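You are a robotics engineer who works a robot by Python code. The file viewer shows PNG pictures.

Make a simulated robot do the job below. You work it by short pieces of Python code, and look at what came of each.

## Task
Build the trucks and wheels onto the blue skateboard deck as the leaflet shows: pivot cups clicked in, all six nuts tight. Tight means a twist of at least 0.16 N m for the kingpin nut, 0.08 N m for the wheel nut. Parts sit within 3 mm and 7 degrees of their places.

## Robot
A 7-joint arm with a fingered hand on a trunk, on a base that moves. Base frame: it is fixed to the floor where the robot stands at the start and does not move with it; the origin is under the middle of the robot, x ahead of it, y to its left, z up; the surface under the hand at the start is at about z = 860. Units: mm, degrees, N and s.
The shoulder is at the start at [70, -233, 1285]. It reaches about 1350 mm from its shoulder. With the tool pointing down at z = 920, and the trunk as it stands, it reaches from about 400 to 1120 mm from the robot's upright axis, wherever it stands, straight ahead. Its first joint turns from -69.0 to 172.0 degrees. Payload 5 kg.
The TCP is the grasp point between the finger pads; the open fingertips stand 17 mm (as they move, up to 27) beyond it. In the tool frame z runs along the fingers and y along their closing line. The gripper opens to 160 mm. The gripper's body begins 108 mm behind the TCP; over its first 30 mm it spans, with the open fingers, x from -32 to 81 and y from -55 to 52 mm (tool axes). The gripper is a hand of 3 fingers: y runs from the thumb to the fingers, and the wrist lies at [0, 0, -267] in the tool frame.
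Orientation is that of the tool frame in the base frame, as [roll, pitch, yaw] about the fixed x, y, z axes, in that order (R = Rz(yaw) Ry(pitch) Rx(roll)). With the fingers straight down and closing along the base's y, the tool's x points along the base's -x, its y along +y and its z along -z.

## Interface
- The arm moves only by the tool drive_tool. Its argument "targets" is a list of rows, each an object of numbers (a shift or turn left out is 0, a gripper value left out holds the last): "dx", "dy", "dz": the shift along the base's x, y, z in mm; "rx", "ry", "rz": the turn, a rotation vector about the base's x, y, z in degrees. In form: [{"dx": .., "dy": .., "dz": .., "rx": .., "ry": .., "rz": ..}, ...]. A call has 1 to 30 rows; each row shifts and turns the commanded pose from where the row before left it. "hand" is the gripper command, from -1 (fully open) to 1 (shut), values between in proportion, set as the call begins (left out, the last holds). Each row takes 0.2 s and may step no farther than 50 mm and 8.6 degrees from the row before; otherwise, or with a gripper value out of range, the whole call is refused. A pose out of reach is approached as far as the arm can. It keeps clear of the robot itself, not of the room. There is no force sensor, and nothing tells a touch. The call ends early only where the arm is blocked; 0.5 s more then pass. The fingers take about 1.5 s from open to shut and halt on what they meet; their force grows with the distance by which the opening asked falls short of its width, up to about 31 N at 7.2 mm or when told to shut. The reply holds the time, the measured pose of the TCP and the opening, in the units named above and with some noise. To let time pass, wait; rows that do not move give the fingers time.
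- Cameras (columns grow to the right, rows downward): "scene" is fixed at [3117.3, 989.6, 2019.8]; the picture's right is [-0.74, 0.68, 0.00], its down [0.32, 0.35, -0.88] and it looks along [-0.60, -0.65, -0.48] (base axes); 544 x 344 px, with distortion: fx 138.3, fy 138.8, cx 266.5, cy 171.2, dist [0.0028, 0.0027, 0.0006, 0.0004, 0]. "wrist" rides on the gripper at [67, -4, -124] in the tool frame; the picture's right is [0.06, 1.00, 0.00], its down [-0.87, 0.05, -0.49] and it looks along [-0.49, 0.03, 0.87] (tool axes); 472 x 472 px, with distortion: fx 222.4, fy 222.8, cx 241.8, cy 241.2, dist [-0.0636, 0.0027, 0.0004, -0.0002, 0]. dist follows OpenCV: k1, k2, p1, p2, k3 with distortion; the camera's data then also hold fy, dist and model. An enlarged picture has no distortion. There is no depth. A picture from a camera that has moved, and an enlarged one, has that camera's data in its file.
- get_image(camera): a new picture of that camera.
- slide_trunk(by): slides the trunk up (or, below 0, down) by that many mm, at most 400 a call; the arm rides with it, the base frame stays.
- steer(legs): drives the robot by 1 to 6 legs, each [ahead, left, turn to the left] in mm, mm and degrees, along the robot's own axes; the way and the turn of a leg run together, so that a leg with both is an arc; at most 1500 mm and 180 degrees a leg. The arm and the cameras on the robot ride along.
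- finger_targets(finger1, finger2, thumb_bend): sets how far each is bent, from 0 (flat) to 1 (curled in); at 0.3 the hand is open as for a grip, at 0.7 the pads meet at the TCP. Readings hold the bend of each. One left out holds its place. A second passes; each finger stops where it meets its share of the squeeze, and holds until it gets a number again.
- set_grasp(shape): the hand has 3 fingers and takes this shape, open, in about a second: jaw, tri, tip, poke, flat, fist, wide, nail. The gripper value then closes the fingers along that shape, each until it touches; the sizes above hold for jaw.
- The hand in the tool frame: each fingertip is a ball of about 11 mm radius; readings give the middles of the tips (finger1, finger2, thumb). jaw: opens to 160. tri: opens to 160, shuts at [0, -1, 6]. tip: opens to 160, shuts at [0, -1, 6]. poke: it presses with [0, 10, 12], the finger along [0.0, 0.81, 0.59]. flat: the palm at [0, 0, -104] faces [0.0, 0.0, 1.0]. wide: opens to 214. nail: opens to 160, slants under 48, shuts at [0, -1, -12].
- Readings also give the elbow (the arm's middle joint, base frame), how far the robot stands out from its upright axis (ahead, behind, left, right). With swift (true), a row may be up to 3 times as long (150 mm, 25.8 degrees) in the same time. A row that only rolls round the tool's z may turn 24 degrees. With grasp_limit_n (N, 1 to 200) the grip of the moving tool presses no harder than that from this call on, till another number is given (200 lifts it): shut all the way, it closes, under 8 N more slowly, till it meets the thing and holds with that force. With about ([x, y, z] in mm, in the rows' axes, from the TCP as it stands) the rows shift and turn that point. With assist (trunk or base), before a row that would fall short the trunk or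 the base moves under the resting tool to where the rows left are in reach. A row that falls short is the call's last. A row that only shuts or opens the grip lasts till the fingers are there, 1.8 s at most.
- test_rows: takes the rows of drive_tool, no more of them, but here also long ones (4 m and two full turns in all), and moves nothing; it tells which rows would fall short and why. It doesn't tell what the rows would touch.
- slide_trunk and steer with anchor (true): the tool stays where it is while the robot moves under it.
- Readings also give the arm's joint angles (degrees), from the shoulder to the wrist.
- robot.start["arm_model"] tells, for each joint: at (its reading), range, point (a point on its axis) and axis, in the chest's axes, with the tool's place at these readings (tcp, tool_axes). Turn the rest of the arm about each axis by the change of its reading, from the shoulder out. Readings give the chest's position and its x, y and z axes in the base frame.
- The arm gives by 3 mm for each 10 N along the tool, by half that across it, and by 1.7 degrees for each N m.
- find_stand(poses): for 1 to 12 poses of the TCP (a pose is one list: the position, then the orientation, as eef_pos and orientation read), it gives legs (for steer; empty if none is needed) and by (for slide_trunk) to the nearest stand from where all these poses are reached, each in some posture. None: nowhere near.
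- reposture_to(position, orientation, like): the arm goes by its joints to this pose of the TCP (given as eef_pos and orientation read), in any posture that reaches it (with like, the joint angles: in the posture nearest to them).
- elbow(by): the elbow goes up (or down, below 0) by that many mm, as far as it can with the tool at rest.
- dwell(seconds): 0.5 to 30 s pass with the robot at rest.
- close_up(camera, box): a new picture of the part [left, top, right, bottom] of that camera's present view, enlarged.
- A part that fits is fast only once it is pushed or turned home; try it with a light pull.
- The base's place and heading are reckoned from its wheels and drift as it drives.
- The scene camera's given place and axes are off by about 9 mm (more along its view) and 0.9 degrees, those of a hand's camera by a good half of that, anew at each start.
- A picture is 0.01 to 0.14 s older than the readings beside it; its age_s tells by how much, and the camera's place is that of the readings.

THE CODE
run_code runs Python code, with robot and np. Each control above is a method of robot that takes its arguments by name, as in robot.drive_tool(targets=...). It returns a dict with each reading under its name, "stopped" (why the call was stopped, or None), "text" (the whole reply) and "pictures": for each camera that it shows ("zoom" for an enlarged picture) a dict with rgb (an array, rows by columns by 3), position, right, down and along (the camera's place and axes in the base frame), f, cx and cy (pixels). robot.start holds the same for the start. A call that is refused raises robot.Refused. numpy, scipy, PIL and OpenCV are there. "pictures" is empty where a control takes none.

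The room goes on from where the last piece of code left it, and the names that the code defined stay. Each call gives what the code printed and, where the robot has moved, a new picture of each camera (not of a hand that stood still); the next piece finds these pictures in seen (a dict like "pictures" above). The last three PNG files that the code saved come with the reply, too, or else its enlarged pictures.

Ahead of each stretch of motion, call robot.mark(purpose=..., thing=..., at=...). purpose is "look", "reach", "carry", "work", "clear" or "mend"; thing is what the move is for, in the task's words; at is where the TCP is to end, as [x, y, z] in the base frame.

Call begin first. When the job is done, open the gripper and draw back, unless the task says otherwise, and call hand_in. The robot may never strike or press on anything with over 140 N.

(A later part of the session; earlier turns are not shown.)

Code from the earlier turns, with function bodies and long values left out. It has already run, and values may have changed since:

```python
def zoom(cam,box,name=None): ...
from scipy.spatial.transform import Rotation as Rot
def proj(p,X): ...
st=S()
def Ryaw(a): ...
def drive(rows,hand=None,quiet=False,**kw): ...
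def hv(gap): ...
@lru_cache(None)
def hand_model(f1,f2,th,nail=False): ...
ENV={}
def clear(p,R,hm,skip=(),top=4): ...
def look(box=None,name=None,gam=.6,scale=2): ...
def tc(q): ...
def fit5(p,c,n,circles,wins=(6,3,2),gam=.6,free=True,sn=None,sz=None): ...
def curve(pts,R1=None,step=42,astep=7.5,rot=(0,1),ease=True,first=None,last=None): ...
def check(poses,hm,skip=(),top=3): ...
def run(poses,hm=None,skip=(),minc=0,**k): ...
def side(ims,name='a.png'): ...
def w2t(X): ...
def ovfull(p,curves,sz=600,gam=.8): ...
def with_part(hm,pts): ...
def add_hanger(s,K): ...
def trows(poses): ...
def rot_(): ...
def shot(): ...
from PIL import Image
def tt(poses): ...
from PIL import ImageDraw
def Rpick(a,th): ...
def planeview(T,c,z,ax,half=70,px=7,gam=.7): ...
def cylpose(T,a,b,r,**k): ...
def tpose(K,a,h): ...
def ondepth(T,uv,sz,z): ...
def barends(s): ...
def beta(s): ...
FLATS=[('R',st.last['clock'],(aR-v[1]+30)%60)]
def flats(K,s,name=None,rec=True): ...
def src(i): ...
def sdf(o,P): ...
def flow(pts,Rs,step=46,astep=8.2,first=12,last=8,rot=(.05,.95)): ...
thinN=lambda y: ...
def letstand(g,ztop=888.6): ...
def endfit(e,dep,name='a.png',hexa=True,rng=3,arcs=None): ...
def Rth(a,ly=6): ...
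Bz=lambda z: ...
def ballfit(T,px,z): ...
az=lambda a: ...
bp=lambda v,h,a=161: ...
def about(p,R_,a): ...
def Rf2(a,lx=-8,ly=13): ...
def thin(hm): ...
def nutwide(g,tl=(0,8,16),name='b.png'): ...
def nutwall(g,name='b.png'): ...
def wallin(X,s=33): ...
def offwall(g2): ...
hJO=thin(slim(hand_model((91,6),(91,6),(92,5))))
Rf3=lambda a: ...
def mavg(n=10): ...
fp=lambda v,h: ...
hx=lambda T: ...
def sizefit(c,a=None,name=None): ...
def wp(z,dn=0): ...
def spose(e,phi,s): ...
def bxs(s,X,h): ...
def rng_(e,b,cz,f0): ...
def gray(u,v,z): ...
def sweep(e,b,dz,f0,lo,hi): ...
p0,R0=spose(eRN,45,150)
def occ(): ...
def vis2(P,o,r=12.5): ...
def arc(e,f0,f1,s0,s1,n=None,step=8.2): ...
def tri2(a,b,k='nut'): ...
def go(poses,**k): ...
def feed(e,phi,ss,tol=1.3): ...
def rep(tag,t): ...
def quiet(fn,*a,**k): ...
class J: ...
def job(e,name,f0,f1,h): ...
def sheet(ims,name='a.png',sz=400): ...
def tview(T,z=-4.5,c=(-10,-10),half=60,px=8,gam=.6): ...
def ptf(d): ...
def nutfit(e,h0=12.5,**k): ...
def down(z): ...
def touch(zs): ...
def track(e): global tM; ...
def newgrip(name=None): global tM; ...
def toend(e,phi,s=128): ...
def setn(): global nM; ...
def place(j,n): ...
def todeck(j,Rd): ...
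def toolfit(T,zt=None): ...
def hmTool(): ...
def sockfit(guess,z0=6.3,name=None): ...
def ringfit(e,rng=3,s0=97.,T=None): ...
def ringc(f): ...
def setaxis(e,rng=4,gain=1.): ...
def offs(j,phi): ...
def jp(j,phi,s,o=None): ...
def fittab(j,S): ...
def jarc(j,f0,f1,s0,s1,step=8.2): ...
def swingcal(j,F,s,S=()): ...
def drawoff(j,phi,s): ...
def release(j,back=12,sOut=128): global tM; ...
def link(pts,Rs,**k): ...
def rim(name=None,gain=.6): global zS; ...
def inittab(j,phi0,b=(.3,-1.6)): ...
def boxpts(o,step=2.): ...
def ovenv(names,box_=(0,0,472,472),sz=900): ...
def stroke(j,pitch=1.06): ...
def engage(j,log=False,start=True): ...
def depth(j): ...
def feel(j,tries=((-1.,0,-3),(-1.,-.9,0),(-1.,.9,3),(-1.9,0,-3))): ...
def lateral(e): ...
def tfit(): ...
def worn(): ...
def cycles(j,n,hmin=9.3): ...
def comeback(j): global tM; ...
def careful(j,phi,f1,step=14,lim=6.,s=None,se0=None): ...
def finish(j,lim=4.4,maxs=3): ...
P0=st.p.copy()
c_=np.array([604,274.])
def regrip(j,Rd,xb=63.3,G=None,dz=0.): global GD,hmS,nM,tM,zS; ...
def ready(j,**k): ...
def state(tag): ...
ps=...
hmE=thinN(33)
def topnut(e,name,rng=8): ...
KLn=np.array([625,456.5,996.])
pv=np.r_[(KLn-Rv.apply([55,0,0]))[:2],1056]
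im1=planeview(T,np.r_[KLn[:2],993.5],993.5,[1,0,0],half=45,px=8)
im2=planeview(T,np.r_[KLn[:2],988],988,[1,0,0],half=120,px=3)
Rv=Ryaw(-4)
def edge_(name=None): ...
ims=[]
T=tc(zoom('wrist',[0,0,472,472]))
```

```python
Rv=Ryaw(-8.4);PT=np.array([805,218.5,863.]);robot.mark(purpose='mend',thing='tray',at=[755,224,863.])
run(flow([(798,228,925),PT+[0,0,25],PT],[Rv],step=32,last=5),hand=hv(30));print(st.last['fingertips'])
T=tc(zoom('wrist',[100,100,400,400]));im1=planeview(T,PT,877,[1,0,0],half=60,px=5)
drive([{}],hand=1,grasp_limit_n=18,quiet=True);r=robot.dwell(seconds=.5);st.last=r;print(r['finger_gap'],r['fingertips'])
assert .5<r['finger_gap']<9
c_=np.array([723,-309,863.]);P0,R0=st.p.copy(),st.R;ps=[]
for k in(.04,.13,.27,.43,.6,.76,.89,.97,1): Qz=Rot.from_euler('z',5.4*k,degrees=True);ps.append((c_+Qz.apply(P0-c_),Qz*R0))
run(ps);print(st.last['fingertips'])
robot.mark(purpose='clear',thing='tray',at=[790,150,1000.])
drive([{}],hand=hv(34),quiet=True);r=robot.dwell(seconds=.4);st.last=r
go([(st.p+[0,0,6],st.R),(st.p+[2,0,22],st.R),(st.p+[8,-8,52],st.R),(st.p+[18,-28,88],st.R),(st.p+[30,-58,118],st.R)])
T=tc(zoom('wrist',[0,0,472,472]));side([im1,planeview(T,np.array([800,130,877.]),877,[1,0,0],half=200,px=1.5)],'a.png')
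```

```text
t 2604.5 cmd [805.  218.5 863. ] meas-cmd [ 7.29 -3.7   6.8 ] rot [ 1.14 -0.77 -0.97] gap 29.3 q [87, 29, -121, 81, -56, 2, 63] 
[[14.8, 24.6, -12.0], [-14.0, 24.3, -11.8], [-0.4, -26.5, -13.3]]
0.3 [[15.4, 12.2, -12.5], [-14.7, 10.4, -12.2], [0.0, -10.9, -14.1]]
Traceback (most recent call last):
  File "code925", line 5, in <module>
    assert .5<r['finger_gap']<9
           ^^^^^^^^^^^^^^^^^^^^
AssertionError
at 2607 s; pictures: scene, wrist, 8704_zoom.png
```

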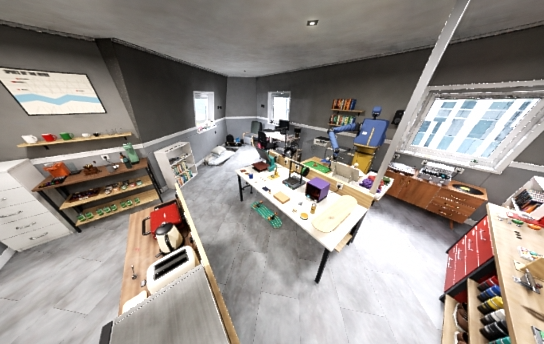

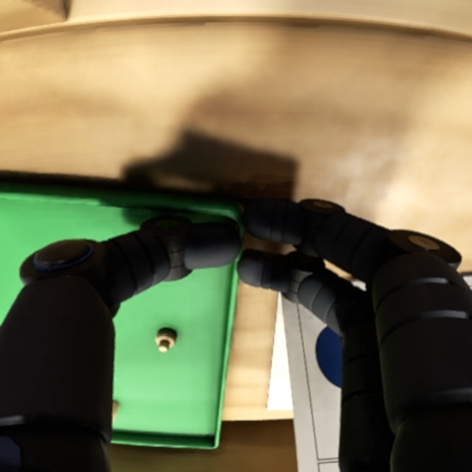

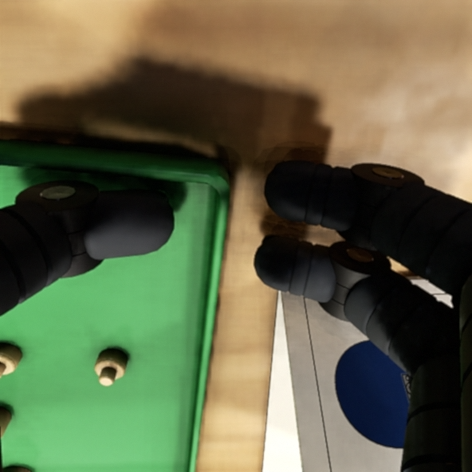

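```python
import inspect
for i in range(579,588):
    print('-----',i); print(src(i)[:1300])
c_=np.array([723.,-309,863]);from scipy.spatial.transform import Rotation as Rot_
p0_,R0_=st.p.copy(),st.R
ps=[(c_+Rot_.from_euler('z',a_,degrees=True).apply(p0_-c_),Rot_.from_euler('z',a_,degrees=True)*R0_) for a_ in(.25,.7,1.4,2.2,3.1,3.9,4.6,5.1,5.4,5.4)]
robot.mark(purpose='mend',thing='tray',at=list(map(float,ps[-1][0])))
go(ps);print(st.p,st.m,st.last['opening'] if 'opening' in st.last else '',rot_())
```

```text
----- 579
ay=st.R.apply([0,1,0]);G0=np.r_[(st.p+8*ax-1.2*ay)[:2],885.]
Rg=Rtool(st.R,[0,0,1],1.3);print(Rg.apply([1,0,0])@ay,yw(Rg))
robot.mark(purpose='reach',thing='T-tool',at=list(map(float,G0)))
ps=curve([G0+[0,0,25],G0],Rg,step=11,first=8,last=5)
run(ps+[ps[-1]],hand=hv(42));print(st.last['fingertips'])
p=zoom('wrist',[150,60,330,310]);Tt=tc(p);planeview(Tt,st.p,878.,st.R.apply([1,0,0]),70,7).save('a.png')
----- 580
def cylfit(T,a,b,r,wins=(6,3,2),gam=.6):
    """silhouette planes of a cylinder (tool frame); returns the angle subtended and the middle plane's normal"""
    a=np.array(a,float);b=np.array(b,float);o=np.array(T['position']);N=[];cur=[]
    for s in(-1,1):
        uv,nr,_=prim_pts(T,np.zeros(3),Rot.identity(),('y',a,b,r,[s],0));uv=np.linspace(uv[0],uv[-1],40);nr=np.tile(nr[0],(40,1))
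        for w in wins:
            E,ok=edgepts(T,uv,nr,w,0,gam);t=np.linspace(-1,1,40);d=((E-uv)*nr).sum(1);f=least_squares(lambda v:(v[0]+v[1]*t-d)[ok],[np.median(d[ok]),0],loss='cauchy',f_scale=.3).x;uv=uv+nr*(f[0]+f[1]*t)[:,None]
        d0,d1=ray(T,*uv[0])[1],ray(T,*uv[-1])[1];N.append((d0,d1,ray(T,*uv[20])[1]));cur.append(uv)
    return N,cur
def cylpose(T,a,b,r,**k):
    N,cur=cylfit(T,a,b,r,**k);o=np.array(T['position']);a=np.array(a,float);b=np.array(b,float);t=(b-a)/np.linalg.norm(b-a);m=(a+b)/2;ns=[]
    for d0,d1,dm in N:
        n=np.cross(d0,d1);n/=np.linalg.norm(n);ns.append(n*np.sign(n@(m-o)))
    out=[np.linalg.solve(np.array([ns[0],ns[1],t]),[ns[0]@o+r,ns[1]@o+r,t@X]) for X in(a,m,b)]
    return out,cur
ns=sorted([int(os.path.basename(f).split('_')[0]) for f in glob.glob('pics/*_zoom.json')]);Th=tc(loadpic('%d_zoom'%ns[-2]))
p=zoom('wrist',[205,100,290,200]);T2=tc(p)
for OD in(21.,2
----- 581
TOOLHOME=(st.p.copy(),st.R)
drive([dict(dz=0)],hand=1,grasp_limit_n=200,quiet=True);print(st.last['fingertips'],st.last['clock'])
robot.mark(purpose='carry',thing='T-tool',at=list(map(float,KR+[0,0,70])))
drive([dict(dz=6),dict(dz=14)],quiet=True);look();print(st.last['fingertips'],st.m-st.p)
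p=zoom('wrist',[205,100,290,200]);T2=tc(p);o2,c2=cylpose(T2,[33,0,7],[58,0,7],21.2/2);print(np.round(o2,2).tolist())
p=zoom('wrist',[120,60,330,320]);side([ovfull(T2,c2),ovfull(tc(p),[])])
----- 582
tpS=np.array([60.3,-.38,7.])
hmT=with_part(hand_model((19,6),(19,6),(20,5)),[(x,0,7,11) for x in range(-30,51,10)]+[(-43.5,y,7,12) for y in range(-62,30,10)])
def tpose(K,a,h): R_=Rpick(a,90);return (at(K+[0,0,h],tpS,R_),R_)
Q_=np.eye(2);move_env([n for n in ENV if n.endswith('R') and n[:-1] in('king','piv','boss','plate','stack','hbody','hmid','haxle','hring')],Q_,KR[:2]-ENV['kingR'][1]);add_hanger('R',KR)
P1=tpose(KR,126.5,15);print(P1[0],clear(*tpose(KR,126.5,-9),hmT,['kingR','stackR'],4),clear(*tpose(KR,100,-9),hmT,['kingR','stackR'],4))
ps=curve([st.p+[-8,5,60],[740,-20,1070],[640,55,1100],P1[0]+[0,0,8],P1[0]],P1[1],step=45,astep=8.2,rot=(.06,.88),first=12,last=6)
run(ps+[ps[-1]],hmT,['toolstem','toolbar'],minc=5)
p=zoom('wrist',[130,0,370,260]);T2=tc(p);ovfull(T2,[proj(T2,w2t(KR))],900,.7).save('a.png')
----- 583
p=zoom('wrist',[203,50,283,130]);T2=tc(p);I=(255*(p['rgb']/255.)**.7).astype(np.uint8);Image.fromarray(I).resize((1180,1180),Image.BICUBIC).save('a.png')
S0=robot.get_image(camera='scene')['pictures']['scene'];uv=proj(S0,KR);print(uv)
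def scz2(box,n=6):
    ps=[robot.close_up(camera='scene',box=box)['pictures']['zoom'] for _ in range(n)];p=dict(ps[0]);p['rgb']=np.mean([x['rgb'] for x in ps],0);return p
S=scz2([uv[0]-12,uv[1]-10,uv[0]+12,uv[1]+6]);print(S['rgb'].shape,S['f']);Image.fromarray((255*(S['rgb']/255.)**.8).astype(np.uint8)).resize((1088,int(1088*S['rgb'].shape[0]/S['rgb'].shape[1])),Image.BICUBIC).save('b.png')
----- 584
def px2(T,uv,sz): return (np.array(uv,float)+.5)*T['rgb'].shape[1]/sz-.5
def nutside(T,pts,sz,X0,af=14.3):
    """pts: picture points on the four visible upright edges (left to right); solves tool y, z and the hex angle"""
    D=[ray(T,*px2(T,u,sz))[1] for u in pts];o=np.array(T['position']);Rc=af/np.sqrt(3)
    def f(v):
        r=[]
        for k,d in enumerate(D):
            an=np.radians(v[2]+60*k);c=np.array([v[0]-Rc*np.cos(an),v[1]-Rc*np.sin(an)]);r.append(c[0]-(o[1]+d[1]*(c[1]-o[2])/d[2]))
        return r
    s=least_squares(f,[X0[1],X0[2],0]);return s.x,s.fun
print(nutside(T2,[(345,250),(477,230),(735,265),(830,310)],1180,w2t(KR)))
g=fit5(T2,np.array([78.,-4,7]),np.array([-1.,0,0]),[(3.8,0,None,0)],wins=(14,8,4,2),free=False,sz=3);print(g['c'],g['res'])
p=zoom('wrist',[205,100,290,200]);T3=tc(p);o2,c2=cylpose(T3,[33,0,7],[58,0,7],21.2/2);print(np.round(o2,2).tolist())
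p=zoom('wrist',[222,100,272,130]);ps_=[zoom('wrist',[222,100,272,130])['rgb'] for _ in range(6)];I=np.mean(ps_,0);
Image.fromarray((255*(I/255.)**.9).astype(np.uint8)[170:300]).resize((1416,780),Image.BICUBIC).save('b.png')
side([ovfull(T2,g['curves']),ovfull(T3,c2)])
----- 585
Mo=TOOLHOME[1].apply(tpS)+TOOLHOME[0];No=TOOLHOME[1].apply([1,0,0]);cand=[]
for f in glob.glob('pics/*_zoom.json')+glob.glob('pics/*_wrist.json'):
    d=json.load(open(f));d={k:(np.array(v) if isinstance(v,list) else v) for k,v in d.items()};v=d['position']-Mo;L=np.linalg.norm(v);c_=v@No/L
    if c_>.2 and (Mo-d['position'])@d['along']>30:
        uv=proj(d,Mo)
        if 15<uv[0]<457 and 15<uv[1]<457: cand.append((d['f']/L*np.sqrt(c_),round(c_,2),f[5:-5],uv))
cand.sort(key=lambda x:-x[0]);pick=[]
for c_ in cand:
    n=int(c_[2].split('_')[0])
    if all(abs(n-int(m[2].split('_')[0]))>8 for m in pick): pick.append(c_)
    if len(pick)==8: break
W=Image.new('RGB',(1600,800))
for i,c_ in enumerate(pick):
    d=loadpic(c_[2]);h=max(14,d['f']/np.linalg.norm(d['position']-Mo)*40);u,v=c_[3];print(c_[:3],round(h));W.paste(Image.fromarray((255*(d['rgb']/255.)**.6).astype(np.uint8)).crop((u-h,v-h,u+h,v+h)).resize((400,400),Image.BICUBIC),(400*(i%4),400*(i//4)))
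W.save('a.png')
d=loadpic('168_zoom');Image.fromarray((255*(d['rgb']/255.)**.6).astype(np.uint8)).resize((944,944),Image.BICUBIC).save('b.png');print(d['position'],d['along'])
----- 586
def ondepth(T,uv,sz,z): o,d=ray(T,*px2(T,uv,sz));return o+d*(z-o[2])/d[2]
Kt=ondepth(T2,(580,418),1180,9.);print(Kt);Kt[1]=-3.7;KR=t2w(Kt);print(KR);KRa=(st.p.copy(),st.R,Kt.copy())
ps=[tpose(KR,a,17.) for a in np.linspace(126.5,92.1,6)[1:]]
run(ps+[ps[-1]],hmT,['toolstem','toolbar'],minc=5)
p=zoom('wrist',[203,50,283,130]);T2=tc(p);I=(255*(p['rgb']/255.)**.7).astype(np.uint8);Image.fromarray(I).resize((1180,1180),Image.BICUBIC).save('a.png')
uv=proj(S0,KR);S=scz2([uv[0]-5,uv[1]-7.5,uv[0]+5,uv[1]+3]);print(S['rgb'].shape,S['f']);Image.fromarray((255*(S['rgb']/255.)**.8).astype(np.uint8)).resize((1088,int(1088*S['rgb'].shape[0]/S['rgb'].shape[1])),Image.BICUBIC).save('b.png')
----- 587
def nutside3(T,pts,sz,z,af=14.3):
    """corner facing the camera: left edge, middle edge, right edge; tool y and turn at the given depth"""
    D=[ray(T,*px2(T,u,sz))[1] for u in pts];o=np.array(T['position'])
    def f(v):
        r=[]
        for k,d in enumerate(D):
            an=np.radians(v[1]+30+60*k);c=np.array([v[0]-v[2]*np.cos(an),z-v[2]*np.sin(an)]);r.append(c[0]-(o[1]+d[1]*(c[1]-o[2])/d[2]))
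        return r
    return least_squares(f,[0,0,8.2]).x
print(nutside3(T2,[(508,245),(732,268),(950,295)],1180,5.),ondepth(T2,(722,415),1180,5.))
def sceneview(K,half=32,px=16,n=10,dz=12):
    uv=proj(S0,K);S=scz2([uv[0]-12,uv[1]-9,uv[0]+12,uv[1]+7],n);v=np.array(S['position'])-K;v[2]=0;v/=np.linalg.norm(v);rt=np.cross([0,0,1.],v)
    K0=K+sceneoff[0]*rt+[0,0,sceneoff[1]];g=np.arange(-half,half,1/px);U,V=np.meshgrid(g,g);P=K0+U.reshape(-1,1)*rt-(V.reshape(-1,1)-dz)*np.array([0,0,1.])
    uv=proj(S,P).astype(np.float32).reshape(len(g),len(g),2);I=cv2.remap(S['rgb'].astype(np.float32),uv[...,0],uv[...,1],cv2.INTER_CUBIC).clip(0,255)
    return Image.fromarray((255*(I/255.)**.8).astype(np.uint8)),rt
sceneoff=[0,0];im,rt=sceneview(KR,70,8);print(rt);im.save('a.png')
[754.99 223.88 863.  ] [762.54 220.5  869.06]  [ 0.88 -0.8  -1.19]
at 2609 s; pictures: scene, wrist
```

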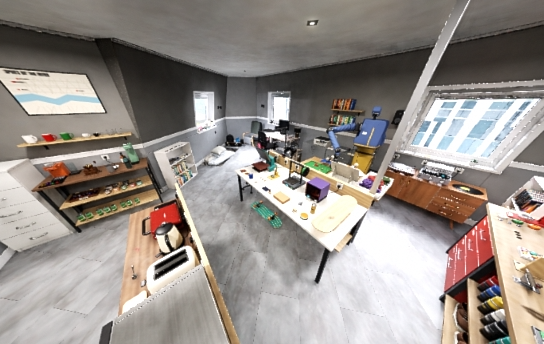

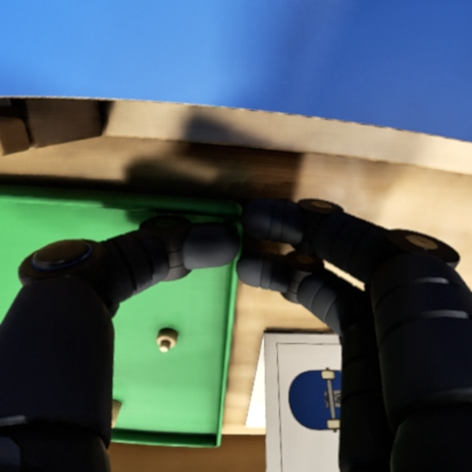

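```python
robot.mark(purpose='clear',thing='tray',at=[765.,200.,1000.])
drive([dict(dz=0)],hand=hv(34),quiet=True);look();print(st.last['fingertips'])
ps=[(st.p+np.array(d_),st.R) for d_ in([0,0,6],[1,0,20],[3,-1,45],[6,-6,80],[9,-14,115],[11,-22,135])]
go(ps)
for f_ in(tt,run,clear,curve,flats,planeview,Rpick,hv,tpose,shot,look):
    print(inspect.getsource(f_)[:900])
print(list(ENV))
```

```text
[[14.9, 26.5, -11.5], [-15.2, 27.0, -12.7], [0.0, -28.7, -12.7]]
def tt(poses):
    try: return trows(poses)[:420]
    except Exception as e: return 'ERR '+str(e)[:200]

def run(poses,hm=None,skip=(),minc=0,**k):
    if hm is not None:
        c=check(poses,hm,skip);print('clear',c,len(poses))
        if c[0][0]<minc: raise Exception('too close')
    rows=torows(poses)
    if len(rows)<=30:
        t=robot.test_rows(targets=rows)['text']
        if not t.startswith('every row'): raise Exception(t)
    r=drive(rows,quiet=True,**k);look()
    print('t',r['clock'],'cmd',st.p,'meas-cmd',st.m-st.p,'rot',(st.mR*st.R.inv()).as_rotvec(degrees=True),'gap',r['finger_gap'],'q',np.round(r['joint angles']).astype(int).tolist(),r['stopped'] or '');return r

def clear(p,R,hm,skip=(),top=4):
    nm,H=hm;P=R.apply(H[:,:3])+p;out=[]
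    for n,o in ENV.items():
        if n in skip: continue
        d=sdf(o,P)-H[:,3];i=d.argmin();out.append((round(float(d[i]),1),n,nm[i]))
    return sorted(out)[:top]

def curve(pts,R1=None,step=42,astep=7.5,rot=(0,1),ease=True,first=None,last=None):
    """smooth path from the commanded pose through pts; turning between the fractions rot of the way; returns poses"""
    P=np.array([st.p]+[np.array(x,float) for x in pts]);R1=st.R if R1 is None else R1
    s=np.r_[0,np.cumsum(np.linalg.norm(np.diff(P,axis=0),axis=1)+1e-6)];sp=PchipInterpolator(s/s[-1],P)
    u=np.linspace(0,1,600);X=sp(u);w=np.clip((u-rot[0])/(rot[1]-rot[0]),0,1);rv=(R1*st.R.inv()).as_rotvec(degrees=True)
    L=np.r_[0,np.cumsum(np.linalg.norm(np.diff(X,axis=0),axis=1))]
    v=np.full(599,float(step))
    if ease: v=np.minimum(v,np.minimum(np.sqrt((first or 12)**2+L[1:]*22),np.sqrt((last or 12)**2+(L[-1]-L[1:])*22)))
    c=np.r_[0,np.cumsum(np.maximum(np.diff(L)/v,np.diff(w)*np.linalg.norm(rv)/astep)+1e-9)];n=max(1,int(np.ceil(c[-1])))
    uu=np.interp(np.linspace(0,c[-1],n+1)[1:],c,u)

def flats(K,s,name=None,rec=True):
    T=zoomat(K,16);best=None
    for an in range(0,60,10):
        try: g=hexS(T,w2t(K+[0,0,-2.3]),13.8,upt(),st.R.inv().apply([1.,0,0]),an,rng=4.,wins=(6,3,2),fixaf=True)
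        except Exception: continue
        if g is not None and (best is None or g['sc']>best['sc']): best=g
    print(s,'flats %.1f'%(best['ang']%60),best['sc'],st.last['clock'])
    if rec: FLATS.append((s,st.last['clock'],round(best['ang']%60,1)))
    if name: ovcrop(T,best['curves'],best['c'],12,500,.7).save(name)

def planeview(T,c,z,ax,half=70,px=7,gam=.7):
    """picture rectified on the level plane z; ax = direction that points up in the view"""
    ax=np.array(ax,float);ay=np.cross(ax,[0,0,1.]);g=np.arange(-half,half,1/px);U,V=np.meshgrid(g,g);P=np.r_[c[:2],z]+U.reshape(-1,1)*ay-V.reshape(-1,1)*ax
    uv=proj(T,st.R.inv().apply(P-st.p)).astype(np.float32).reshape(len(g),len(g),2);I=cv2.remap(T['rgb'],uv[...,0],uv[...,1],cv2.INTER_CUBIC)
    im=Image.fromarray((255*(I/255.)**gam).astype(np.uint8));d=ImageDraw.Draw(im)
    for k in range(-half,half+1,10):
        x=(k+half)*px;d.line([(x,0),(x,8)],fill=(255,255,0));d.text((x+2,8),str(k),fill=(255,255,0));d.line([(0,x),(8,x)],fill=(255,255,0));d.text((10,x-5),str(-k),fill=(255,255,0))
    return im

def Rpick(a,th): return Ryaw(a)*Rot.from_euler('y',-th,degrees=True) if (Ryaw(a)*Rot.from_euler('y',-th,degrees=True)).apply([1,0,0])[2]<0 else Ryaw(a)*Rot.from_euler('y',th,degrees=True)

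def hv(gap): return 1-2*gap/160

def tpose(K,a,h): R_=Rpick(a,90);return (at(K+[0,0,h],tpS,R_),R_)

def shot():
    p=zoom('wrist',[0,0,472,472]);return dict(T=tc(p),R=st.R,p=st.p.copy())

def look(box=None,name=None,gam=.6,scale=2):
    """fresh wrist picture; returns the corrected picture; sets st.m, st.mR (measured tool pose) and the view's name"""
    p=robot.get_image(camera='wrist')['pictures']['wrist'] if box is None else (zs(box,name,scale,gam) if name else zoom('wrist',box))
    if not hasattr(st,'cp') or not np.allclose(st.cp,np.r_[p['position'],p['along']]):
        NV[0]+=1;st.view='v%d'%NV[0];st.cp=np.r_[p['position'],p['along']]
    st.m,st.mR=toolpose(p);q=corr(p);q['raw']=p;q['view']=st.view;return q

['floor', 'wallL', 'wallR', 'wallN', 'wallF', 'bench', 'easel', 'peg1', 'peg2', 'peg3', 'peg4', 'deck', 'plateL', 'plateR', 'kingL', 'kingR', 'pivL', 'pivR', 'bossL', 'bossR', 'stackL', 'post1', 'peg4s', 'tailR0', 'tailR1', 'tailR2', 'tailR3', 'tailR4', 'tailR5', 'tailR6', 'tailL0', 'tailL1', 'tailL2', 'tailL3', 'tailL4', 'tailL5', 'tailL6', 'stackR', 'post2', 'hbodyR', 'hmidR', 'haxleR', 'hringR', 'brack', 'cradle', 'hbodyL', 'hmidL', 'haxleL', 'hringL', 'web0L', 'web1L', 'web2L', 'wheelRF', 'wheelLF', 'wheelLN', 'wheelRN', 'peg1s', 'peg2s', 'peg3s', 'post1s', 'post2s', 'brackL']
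at 2613 s; pictures: scene, wrist
```

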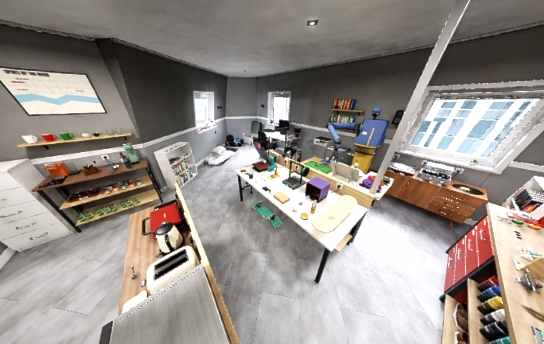

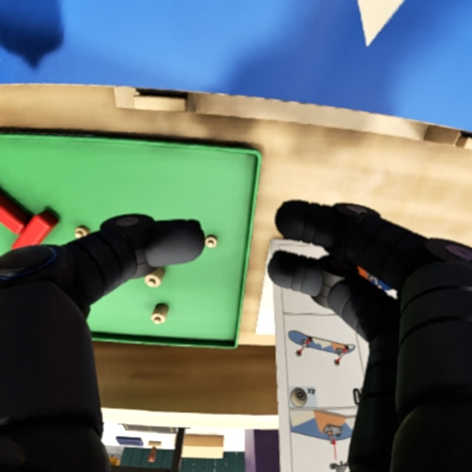

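```python
T=shot()['T'];planeview(T,np.array([800.,150]),870.,[1,0,0],130,3).save('a.png')
for n in('wallL','wallN','wallF','wallR','floor','kingL','kingR','wheelRF','wheelRN','wheelLF','wheelLN','easel'): print(n,[np.round(x,1).tolist() if not isinstance(x,str) and not isinstance(x,Rot) else (x if isinstance(x,str) else round(x.as_euler('xyz',degrees=True)[2],1)) for x in ENV[n]])
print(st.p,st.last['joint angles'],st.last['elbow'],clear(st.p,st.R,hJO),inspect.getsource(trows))
tpS=np.array([60.8,-1.,7.])
hmT=with_part(hand_model((19,6),(19,6),(20,5)),[(x,0,7,11) for x in range(-30,51,10)]+[(-43.5,y,7,12) for y in range(-62,30,10)])
KR=np.array([580.,92.8,991.]);KL_=np.array([613.,455.,993.])
G0=np.array([794.5,-85.6,885.]);Rg=Ryaw(37.8)
pre=[(G0+[0,0,90],Rg),(G0,Rg),(G0+[0,0,100],Rg)]
for aa in((120,70),(105,55),(90,40),(75,25)):
    print('R',aa,tt(pre+[tpose(KR,aa[0],30),tpose(KR,aa[0],-9),tpose(KR,aa[1],-9)])[:200],[clear(*tpose(KR,a,-9),hmT,['kingR','stackR'],1) for a in aa])
for aa in((135,95),(105,60),(75,30),(45,0)):
    print('L',aa,tt(pre+[tpose(KR,92,30),tpose(KL_,aa[0],30),tpose(KL_,aa[0],-9),tpose(KL_,aa[1],-9)])[:200],[clear(*tpose(KL_,a,-9),hmT,['kingL','stackL'],1) for a in aa])
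```

```text
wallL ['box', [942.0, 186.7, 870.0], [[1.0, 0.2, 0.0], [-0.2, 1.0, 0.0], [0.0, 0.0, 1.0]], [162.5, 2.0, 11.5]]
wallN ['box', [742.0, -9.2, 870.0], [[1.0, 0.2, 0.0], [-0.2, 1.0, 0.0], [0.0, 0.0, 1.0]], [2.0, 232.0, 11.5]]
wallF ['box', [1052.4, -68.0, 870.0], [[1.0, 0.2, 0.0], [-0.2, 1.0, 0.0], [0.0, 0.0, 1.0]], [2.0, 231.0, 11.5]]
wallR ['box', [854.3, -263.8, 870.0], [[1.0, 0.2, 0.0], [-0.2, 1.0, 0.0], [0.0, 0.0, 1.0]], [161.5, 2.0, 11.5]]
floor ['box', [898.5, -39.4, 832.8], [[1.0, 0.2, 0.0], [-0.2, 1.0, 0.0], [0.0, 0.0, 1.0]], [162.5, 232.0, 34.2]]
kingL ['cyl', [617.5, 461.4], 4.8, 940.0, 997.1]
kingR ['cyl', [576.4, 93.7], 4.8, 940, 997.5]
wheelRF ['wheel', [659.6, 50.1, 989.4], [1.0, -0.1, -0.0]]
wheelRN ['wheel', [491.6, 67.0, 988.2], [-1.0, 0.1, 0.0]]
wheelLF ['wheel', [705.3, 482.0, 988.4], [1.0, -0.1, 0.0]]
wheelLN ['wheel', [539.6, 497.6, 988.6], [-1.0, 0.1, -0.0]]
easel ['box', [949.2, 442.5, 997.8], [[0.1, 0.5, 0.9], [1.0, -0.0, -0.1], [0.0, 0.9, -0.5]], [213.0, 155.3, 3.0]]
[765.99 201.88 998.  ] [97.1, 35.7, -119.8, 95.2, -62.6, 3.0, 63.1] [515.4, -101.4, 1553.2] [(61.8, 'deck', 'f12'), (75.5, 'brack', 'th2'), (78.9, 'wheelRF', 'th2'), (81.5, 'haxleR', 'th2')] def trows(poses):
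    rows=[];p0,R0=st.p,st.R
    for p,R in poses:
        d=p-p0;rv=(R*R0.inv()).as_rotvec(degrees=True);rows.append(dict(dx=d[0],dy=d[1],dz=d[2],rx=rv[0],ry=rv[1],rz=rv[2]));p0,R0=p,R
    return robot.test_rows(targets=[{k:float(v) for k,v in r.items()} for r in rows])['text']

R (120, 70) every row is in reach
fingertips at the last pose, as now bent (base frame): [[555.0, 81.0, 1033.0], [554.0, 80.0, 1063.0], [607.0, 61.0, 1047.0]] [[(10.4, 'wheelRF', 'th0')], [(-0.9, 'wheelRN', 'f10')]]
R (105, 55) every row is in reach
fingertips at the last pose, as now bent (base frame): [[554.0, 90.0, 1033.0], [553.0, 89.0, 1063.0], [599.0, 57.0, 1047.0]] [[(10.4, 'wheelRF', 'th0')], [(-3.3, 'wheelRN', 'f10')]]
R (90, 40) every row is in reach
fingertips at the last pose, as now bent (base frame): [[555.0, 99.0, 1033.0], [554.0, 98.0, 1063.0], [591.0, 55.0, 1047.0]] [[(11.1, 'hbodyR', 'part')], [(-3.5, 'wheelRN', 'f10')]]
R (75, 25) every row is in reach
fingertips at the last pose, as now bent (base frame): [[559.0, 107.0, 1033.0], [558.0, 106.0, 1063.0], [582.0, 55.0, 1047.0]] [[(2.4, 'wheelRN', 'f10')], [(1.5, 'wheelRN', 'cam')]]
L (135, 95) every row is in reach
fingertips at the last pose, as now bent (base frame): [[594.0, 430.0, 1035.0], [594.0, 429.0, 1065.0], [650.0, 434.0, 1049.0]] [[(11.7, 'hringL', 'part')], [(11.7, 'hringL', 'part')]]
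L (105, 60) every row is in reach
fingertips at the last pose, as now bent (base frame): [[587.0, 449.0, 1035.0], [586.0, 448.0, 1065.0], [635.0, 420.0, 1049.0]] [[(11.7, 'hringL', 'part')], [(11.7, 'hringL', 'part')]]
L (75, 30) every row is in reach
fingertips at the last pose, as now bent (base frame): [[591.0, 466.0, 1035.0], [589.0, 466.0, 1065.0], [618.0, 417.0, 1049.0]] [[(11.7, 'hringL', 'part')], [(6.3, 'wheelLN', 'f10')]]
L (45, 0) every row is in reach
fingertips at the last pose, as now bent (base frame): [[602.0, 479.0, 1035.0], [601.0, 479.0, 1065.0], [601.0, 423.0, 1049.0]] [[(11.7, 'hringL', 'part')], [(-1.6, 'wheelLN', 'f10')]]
at 2613 s; pictures: scene, wrist, a.png
```

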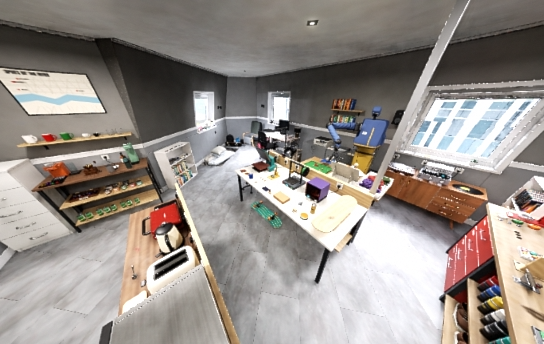

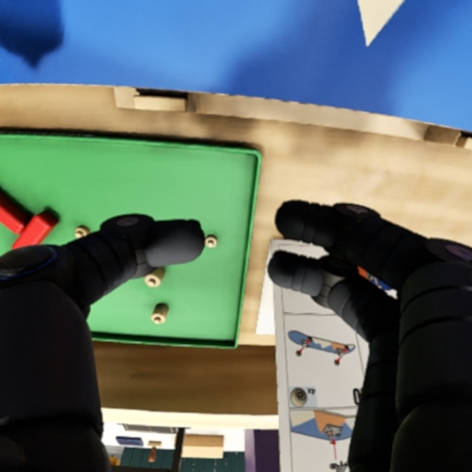

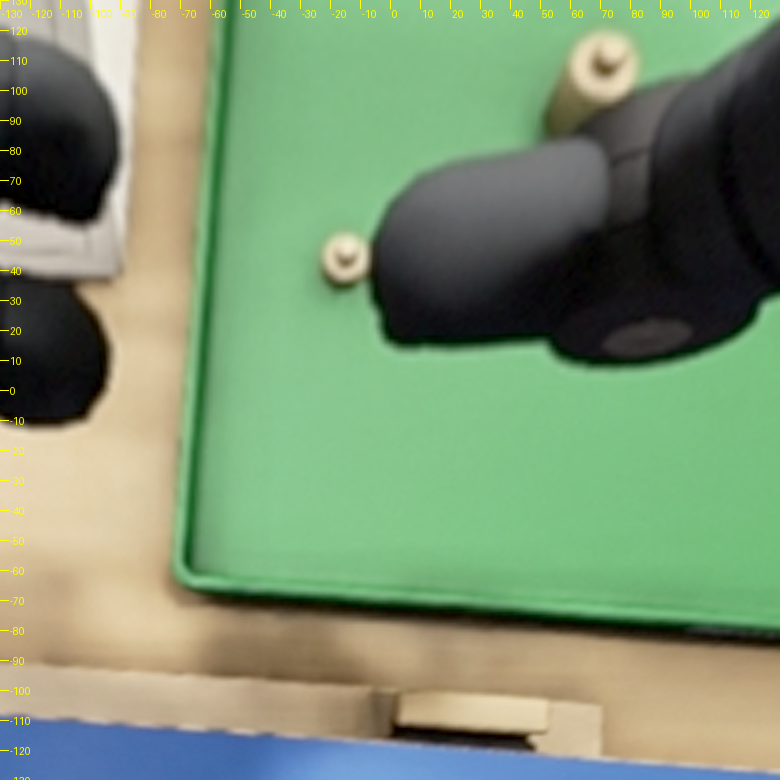

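```python
for aa in((143,103),):
    print('R',aa,tt(pre+[tpose(KR,aa[0],30),tpose(KR,aa[0],-9),tpose(KR,aa[1],-9)])[:200],[clear(*tpose(KR,a,-9),hmT,['kingR','stackR'],2) for a in(143,130,115,100)])
Q54=Rot.from_euler('z',5.4,degrees=True)
for n in('wallL','wallN','wallF','wallR','floor'):
    o=ENV[n];ENV[n]=(o[0],np.array([723,-309,0.])+Q54.apply(np.array(o[1])-[723,-309,0.]),Q54.as_matrix()@np.array(o[2]),o[3]) if False else o
G0=np.array([794.5,-85.6,882.5]);Rg=Ryaw(37.8)
robot.mark(purpose='reach',thing='T-tool',at=list(map(float,G0)))
robot.set_grasp(shape='jaw')
ps=curve([[790,120,1003],[797,-30,975],G0+[0,0,58],G0+[0,0,48]],Rg,step=45,astep=8,rot=(.05,.85),first=14,last=7)
print(check(ps,hJO,['floor']))
run(ps+[ps[-1]],hand=hv(46))
p=zoom('wrist',[130,40,350,310]);Tt=tc(p);planeview(Tt,st.p,875.5,st.R.apply([1,0,0]),80,6).save('a.png');print(st.last['fingertips'])
```

```text
R (143, 103) would fall short: row 4, 5, 6 (row 4: joint 3 at its end (1 is at the shoulder); short by 82.0 mm and 36.0 degrees; another posture of the arm reaches the last pose; with assist the robot looks for a  [[(3.5, 'wheelRF', 'cam'), (10.3, 'hbodyR', 'part')], [(10.4, 'hbodyR', 'part'), (10.6, 'wheelRF', 'th0')], [(10.3, 'wheelRF', 'th0'), (10.7, 'hbodyR', 'part')], [(10.9, 'hbodyR', 'part'), (11.4, 'wheelRF', 'th0')]]
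[(32.9, 'wallN', 'f22', 9), (37.9, 'haxleR', 'f12', 6), (39.6, 'tailR0', 'f12', 8)]
t 2616.3 cmd [794.5 -85.6 930.5] meas-cmd [ 6.65 -4.05  4.43] rot [ 1.28  0.08 -1.27] gap 44.4 q [94, 48, -126, 78, -58, 10, -5] 
[[15.4, 31.8, 6.5], [-15.6, 32.0, 5.3], [-0.7, -33.8, 3.8]]
at 2616 s; pictures: scene, wrist, a.png
```

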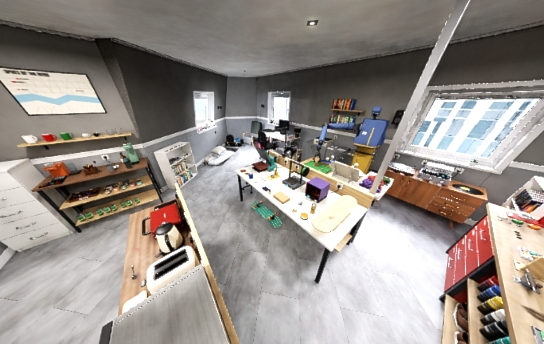

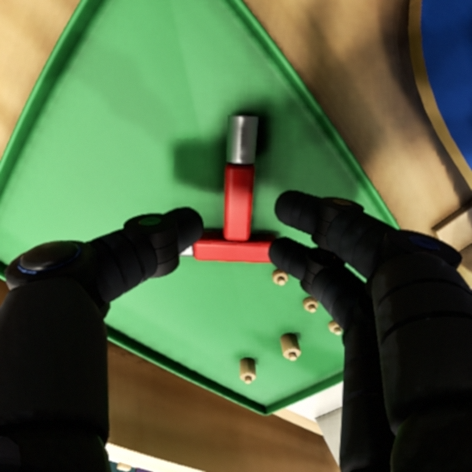

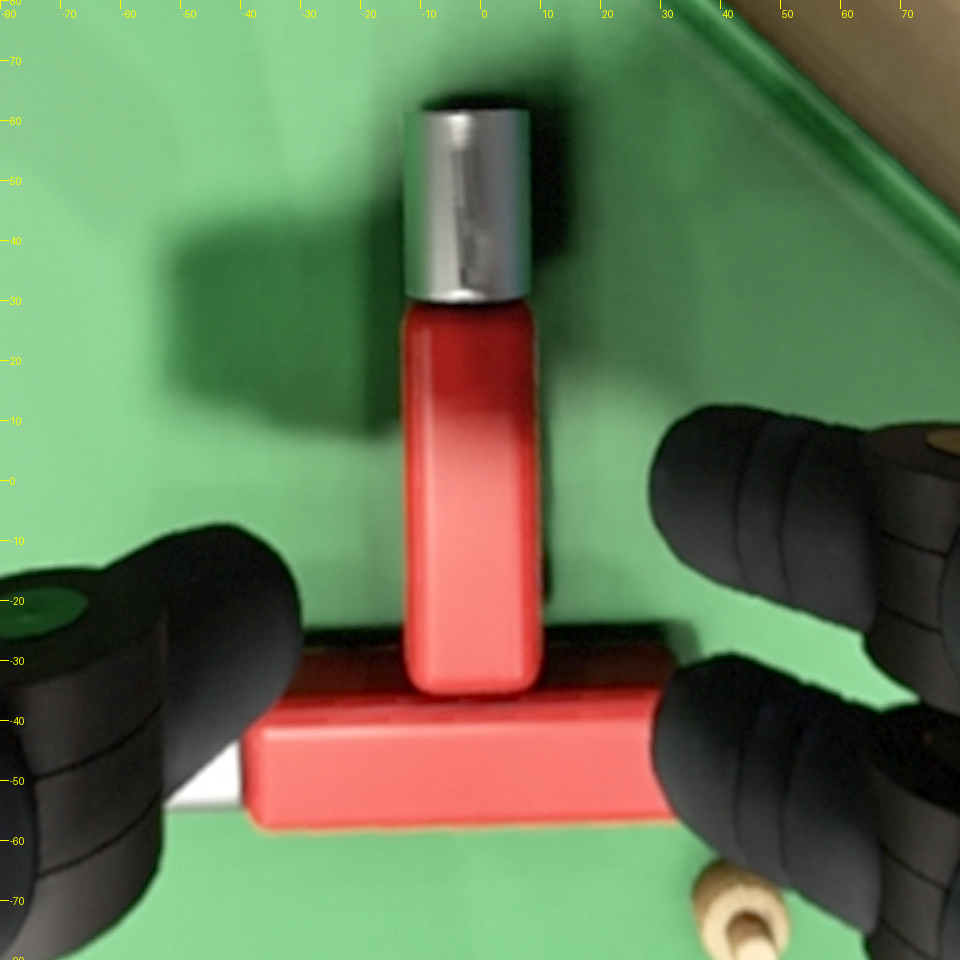

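```python
ax_=st.R.apply([1,0,0]);ay_=st.R.apply([0,1,0])
G0=np.r_[(st.p-1.2*ax_-1.0*ay_)[:2],883.];Rg=Ryaw(38.5)
robot.mark(purpose='reach',thing='T-tool',at=list(map(float,G0)))
ps=curve([G0+[0,0,22],G0],Rg,step=13,first=9,last=5)
run(ps+[ps[-1]]);TOOLHOME2=(st.p.copy(),st.R)
drive([dict(dz=0)],hand=1,grasp_limit_n=200,quiet=True);print(st.last['fingertips'],st.last['clock'])
robot.mark(purpose='carry',thing='T-tool',at=list(map(float,KL_+[0,0,80])))
drive([dict(dz=6),dict(dz=14)],quiet=True);look();print(st.last['fingertips'],st.m-st.p)
p=zoom('wrist',[205,100,290,200]);T2=tc(p);o2,c2=cylpose(T2,[35,0,7],[59,0,7],21.2/2);print(np.round(o2,2).tolist())
s0=shot();print('bar',barends(s0),beta(s0))
p=zoom('wrist',[120,60,330,320]);side([ovfull(T2,c2),ovfull(tc(p),[])])
print([(n,np.round(h,0).tolist()) for n,h in zip(*hmT) if n in('f10','th0')][:8])
up_=[(st.p+[0,0,120],st.R)]
for nm,K_,aa in(('L',KL_,(130,95)),('L',KL_,(70,33)),('L',KL_,(-50,-87)),('R',KR,(-38,-78)),('R',KR,(82,44)),('R',KR,(-98,-138))):
    print(nm,aa,tt(up_+[tpose(K_,aa[0],30),tpose(K_,aa[0],-9),tpose(K_,aa[1],-9)])[:130].split('\n')[0],[clear(*tpose(K_,a,-9),hmT,['king'+nm,'stack'+nm],1) for a in np.linspace(*aa,3)])
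```

```text
t 2617.7 cmd [796.06 -85.65 883.  ] meas-cmd [ 6.58 -2.37  5.29] rot [ 1.29  0.27 -1.31] gap 46.0 q [90, 46, -127, 74, -54, 10, -6] 
[[14.4, 17.8, 6.0], [-15.2, 17.5, 6.2], [-0.2, -19.8, 4.3]] 2619.7
[[14.4, 17.8, 6.0], [-15.2, 17.5, 6.2], [-0.2, -19.8, 4.3]] [ 6.94 -2.66  6.  ]
[[35.0, 0.03, 7.77], [47.0, -0.07, 7.46], [59.0, -0.16, 7.16]]
bar [286.8  290.67] -0.15327740880512483
[('f10', [15.0, 36.0, -113.0, 16.0]), ('f10', [15.0, 38.0, -106.0, 16.0]), ('f10', [15.0, 40.0, -98.0, 16.0]), ('f10', [15.0, 42.0, -91.0, 16.0]), ('f10', [15.0, 44.0, -84.0, 16.0]), ('f10', [15.0, 47.0, -76.0, 16.0]), ('f10', [15.0, 49.0, -69.0, 16.0]), ('f10', [15.0, 51.0, -62.0, 16.0])]
L (130, 95) every row is in reach [[(11.7, 'hringL', 'part')], [(11.7, 'hringL', 'part')], [(11.7, 'hringL', 'part')]]
L (70, 33) every row is in reach [[(11.7, 'hringL', 'part')], [(11.7, 'hringL', 'part')], [(8.0, 'wheelLN', 'f11')]]
L (-50, -87) would fall short: row 2, 3, 4 (row 2: joint 3, 5 at its end (1 is at the shoulder); short by 250.0 mm and 52.0 degrees; no clear p [[(11.7, 'hringL', 'part')], [(11.7, 'hringL', 'part')], [(11.7, 'hringL', 'part')]]
R (-38, -78) would fall short: row 2, 4 (row 2: the arm can't take that pose from this posture; short by 109.0 mm and 42.0 degrees; no clear po [[(12.0, 'hbodyR', 'part')], [(11.8, 'hbodyR', 'part')], [(11.5, 'hbodyR', 'part')]]
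R (82, 44) every row is in reach [[(8.8, 'wheelRN', 'f10')], [(-3.1, 'wheelRN', 'f10')], [(-3.5, 'wheelRN', 'f10')]]
R (-98, -138) would fall short: row 2, 3, 4 (row 2: joint 3, 5 at its end (1 is at the shoulder); short by 148.0 mm and 77.0 degrees; another po [[(11.1, 'hbodyR', 'part')], [(10.8, 'hbodyR', 'part')], [(10.5, 'hbodyR', 'part')]]
at 2620 s; pictures: scene, wrist, a.png
```

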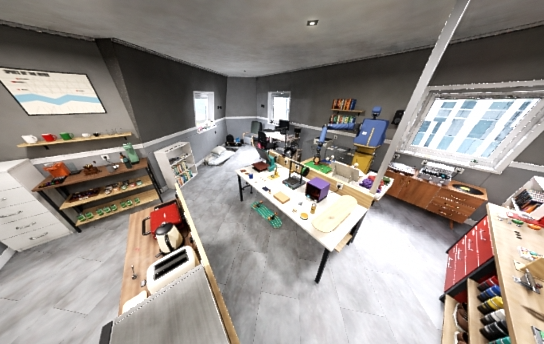

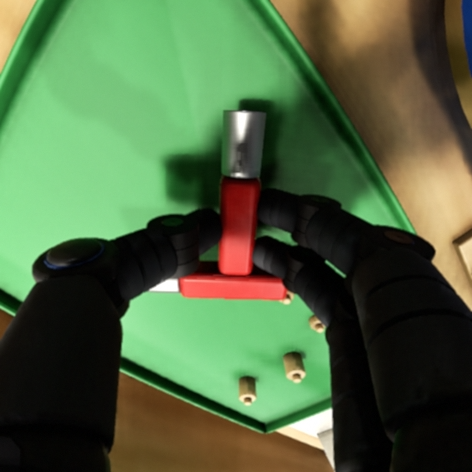

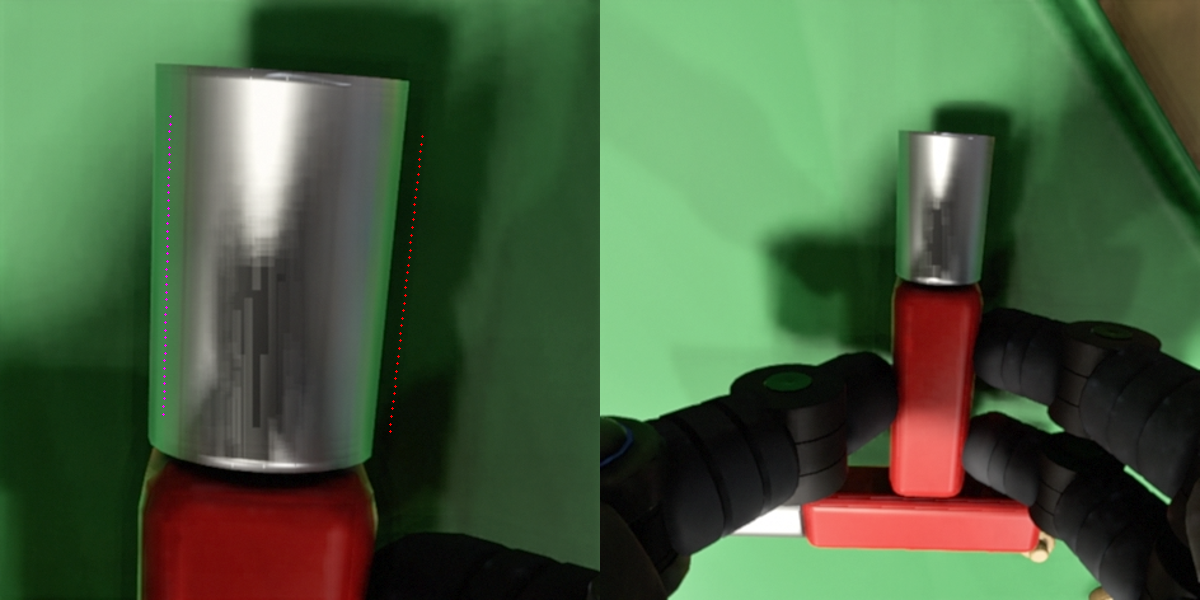

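```python
for n in('haxleR','hringR','haxleL','stackR','plateR','deck'): print(n,[np.round(x,1).tolist() if not isinstance(x,str) else x for x in ENV[n]])
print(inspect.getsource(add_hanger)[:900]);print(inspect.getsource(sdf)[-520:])
o2,c2=cylpose(T2,[35,-1.4,7],[59,-1.5,7],21.2/2,wins=(3,2,1.5),gam=1.);print(np.round(o2,2).tolist())
sz=600
for uv in((157,64),(409,79),(149,440),(372,452)): print(ondepth(T2,(uv[0]*T2['rgb'].shape[1]/T2['rgb'].shape[1],uv[1]),sz,7.).round(2))
print(T2['rgb'].shape)
ovfull(T2,c2).save('a.png')
def pl(P): return list(map(float,P[0]))+list(map(float,P[1].as_euler('xyz',degrees=True)))
print(robot.find_stand(poses=[pl(tpose(KR,a,-9)) for a in(141,120,100)])['text'][:400])
for hh in(0,):
    print([(a,tt(up_+[tpose(KR,100,30),tpose(KR,a,30)])[:60].split('\n')[0]) for a in(125,130,135,140)])
print(FLATS[-12:])
```

```text
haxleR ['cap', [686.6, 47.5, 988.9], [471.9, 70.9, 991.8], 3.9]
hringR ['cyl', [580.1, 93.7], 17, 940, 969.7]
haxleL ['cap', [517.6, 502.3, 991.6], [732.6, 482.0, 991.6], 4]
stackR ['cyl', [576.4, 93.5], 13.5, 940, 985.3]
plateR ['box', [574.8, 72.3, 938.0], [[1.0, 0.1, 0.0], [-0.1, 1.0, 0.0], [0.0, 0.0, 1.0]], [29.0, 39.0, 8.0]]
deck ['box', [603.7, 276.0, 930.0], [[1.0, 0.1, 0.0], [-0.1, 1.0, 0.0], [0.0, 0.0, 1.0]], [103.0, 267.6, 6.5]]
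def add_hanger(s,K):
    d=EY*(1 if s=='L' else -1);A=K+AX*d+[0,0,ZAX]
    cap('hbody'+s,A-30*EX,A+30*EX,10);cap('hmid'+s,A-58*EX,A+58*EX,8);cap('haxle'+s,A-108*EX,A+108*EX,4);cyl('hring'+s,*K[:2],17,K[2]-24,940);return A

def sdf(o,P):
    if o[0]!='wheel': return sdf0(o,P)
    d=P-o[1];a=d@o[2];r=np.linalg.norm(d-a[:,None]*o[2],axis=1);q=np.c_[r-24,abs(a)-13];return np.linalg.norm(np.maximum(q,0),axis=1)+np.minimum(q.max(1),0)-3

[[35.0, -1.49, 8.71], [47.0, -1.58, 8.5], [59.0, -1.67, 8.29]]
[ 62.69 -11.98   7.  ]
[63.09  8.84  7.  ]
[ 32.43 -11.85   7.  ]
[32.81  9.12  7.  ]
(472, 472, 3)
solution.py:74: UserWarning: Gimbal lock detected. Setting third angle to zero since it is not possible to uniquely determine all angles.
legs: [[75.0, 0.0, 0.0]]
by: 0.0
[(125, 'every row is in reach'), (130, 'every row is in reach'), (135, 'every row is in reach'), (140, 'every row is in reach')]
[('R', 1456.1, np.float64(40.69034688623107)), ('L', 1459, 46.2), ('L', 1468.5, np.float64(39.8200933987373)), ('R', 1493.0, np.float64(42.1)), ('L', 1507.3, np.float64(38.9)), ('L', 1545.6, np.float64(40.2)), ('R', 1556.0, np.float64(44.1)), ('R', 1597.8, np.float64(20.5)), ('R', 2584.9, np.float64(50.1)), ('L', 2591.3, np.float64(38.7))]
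at 2620 s; pictures: scene, wrist, a.png
```

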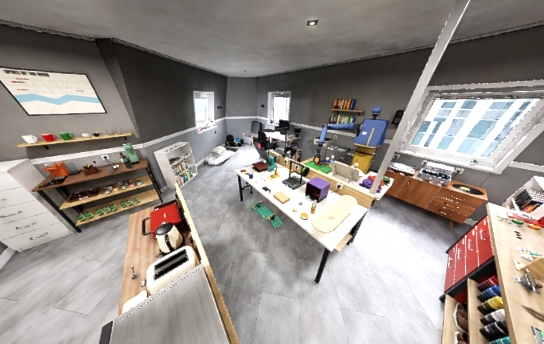

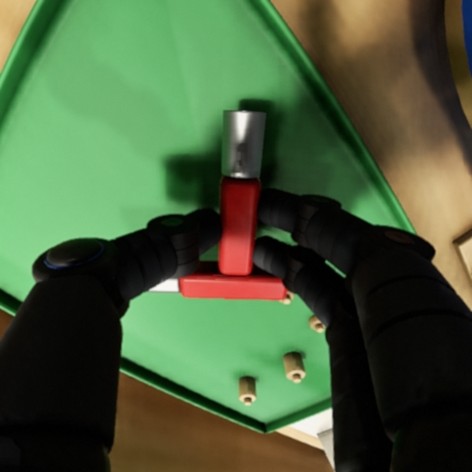

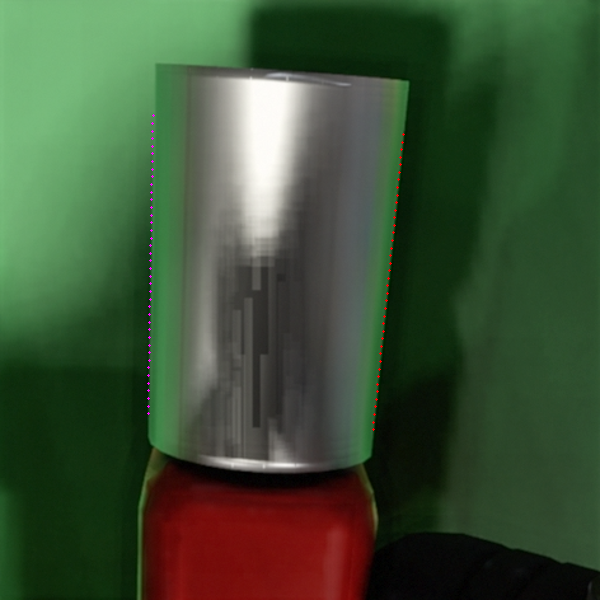

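```python
tpS=np.array([62.9,-1.6,7.5])
hmT=with_part(hand_model((19,6),(19,6),(20,5)),[(x,-1.5,7.5,11) for x in range(-28,53,10)]+[(-41.5,y,7,12) for y in range(-62,30,10)])
P1=tpose(KL_,70,19)
robot.mark(purpose='carry',thing='T-tool',at=list(map(float,P1[0])))
ps=curve([st.p+[-2,8,65],[755,50,1085],[670,290,1120],P1[0]+[0,-4,14],P1[0]],P1[1],step=45,astep=8.2,rot=(.08,.9),first=12,last=6)
run(ps+[ps[-1]],hmT,['floor'],minc=5)
p=zoom('wrist',[183,0,323,140]);T2=tc(p);I=(255*(p['rgb']/255.)**.7).astype(np.uint8);im=Image.fromarray(I).resize((1180,1180),Image.BICUBIC)
uv=(proj(T2,w2t(KL_))+.5)*1180/472;d=ImageDraw.Draw(im);d.ellipse([uv[0]-4,uv[1]-4,uv[0]+4,uv[1]+4],fill=(255,0,0));im.save('a.png');print(uv,w2t(KL_),beta(shot()))
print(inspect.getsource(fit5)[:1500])
```

```text
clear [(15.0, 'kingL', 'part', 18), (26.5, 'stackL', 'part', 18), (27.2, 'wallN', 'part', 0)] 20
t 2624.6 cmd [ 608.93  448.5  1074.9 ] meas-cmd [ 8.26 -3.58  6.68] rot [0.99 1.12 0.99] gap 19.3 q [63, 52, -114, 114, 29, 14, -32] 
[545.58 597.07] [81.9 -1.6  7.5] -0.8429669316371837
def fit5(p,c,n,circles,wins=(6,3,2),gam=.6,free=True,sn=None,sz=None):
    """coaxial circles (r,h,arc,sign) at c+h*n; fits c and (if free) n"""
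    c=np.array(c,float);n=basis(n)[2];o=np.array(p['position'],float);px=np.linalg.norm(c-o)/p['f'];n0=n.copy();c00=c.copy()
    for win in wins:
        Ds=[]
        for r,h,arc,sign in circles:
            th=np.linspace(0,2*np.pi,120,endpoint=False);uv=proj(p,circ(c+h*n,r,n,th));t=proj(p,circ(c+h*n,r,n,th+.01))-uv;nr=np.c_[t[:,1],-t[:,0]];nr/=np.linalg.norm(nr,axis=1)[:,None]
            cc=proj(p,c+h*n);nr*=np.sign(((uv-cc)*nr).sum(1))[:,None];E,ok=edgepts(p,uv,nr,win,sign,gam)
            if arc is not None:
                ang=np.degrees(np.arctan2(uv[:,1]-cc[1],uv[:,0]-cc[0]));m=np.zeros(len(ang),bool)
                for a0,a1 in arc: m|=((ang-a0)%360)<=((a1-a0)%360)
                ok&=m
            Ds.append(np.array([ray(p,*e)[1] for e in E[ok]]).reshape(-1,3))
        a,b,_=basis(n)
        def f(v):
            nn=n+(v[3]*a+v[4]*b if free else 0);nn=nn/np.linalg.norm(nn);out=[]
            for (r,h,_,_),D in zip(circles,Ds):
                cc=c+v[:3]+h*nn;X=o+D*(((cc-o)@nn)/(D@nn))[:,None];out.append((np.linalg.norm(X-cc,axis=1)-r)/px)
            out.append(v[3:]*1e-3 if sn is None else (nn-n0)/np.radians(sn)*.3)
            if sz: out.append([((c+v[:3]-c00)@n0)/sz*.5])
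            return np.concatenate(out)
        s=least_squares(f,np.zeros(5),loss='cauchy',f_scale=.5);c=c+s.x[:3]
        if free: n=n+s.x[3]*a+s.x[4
at 2625 s; pictures: scene, wrist, a.png
```

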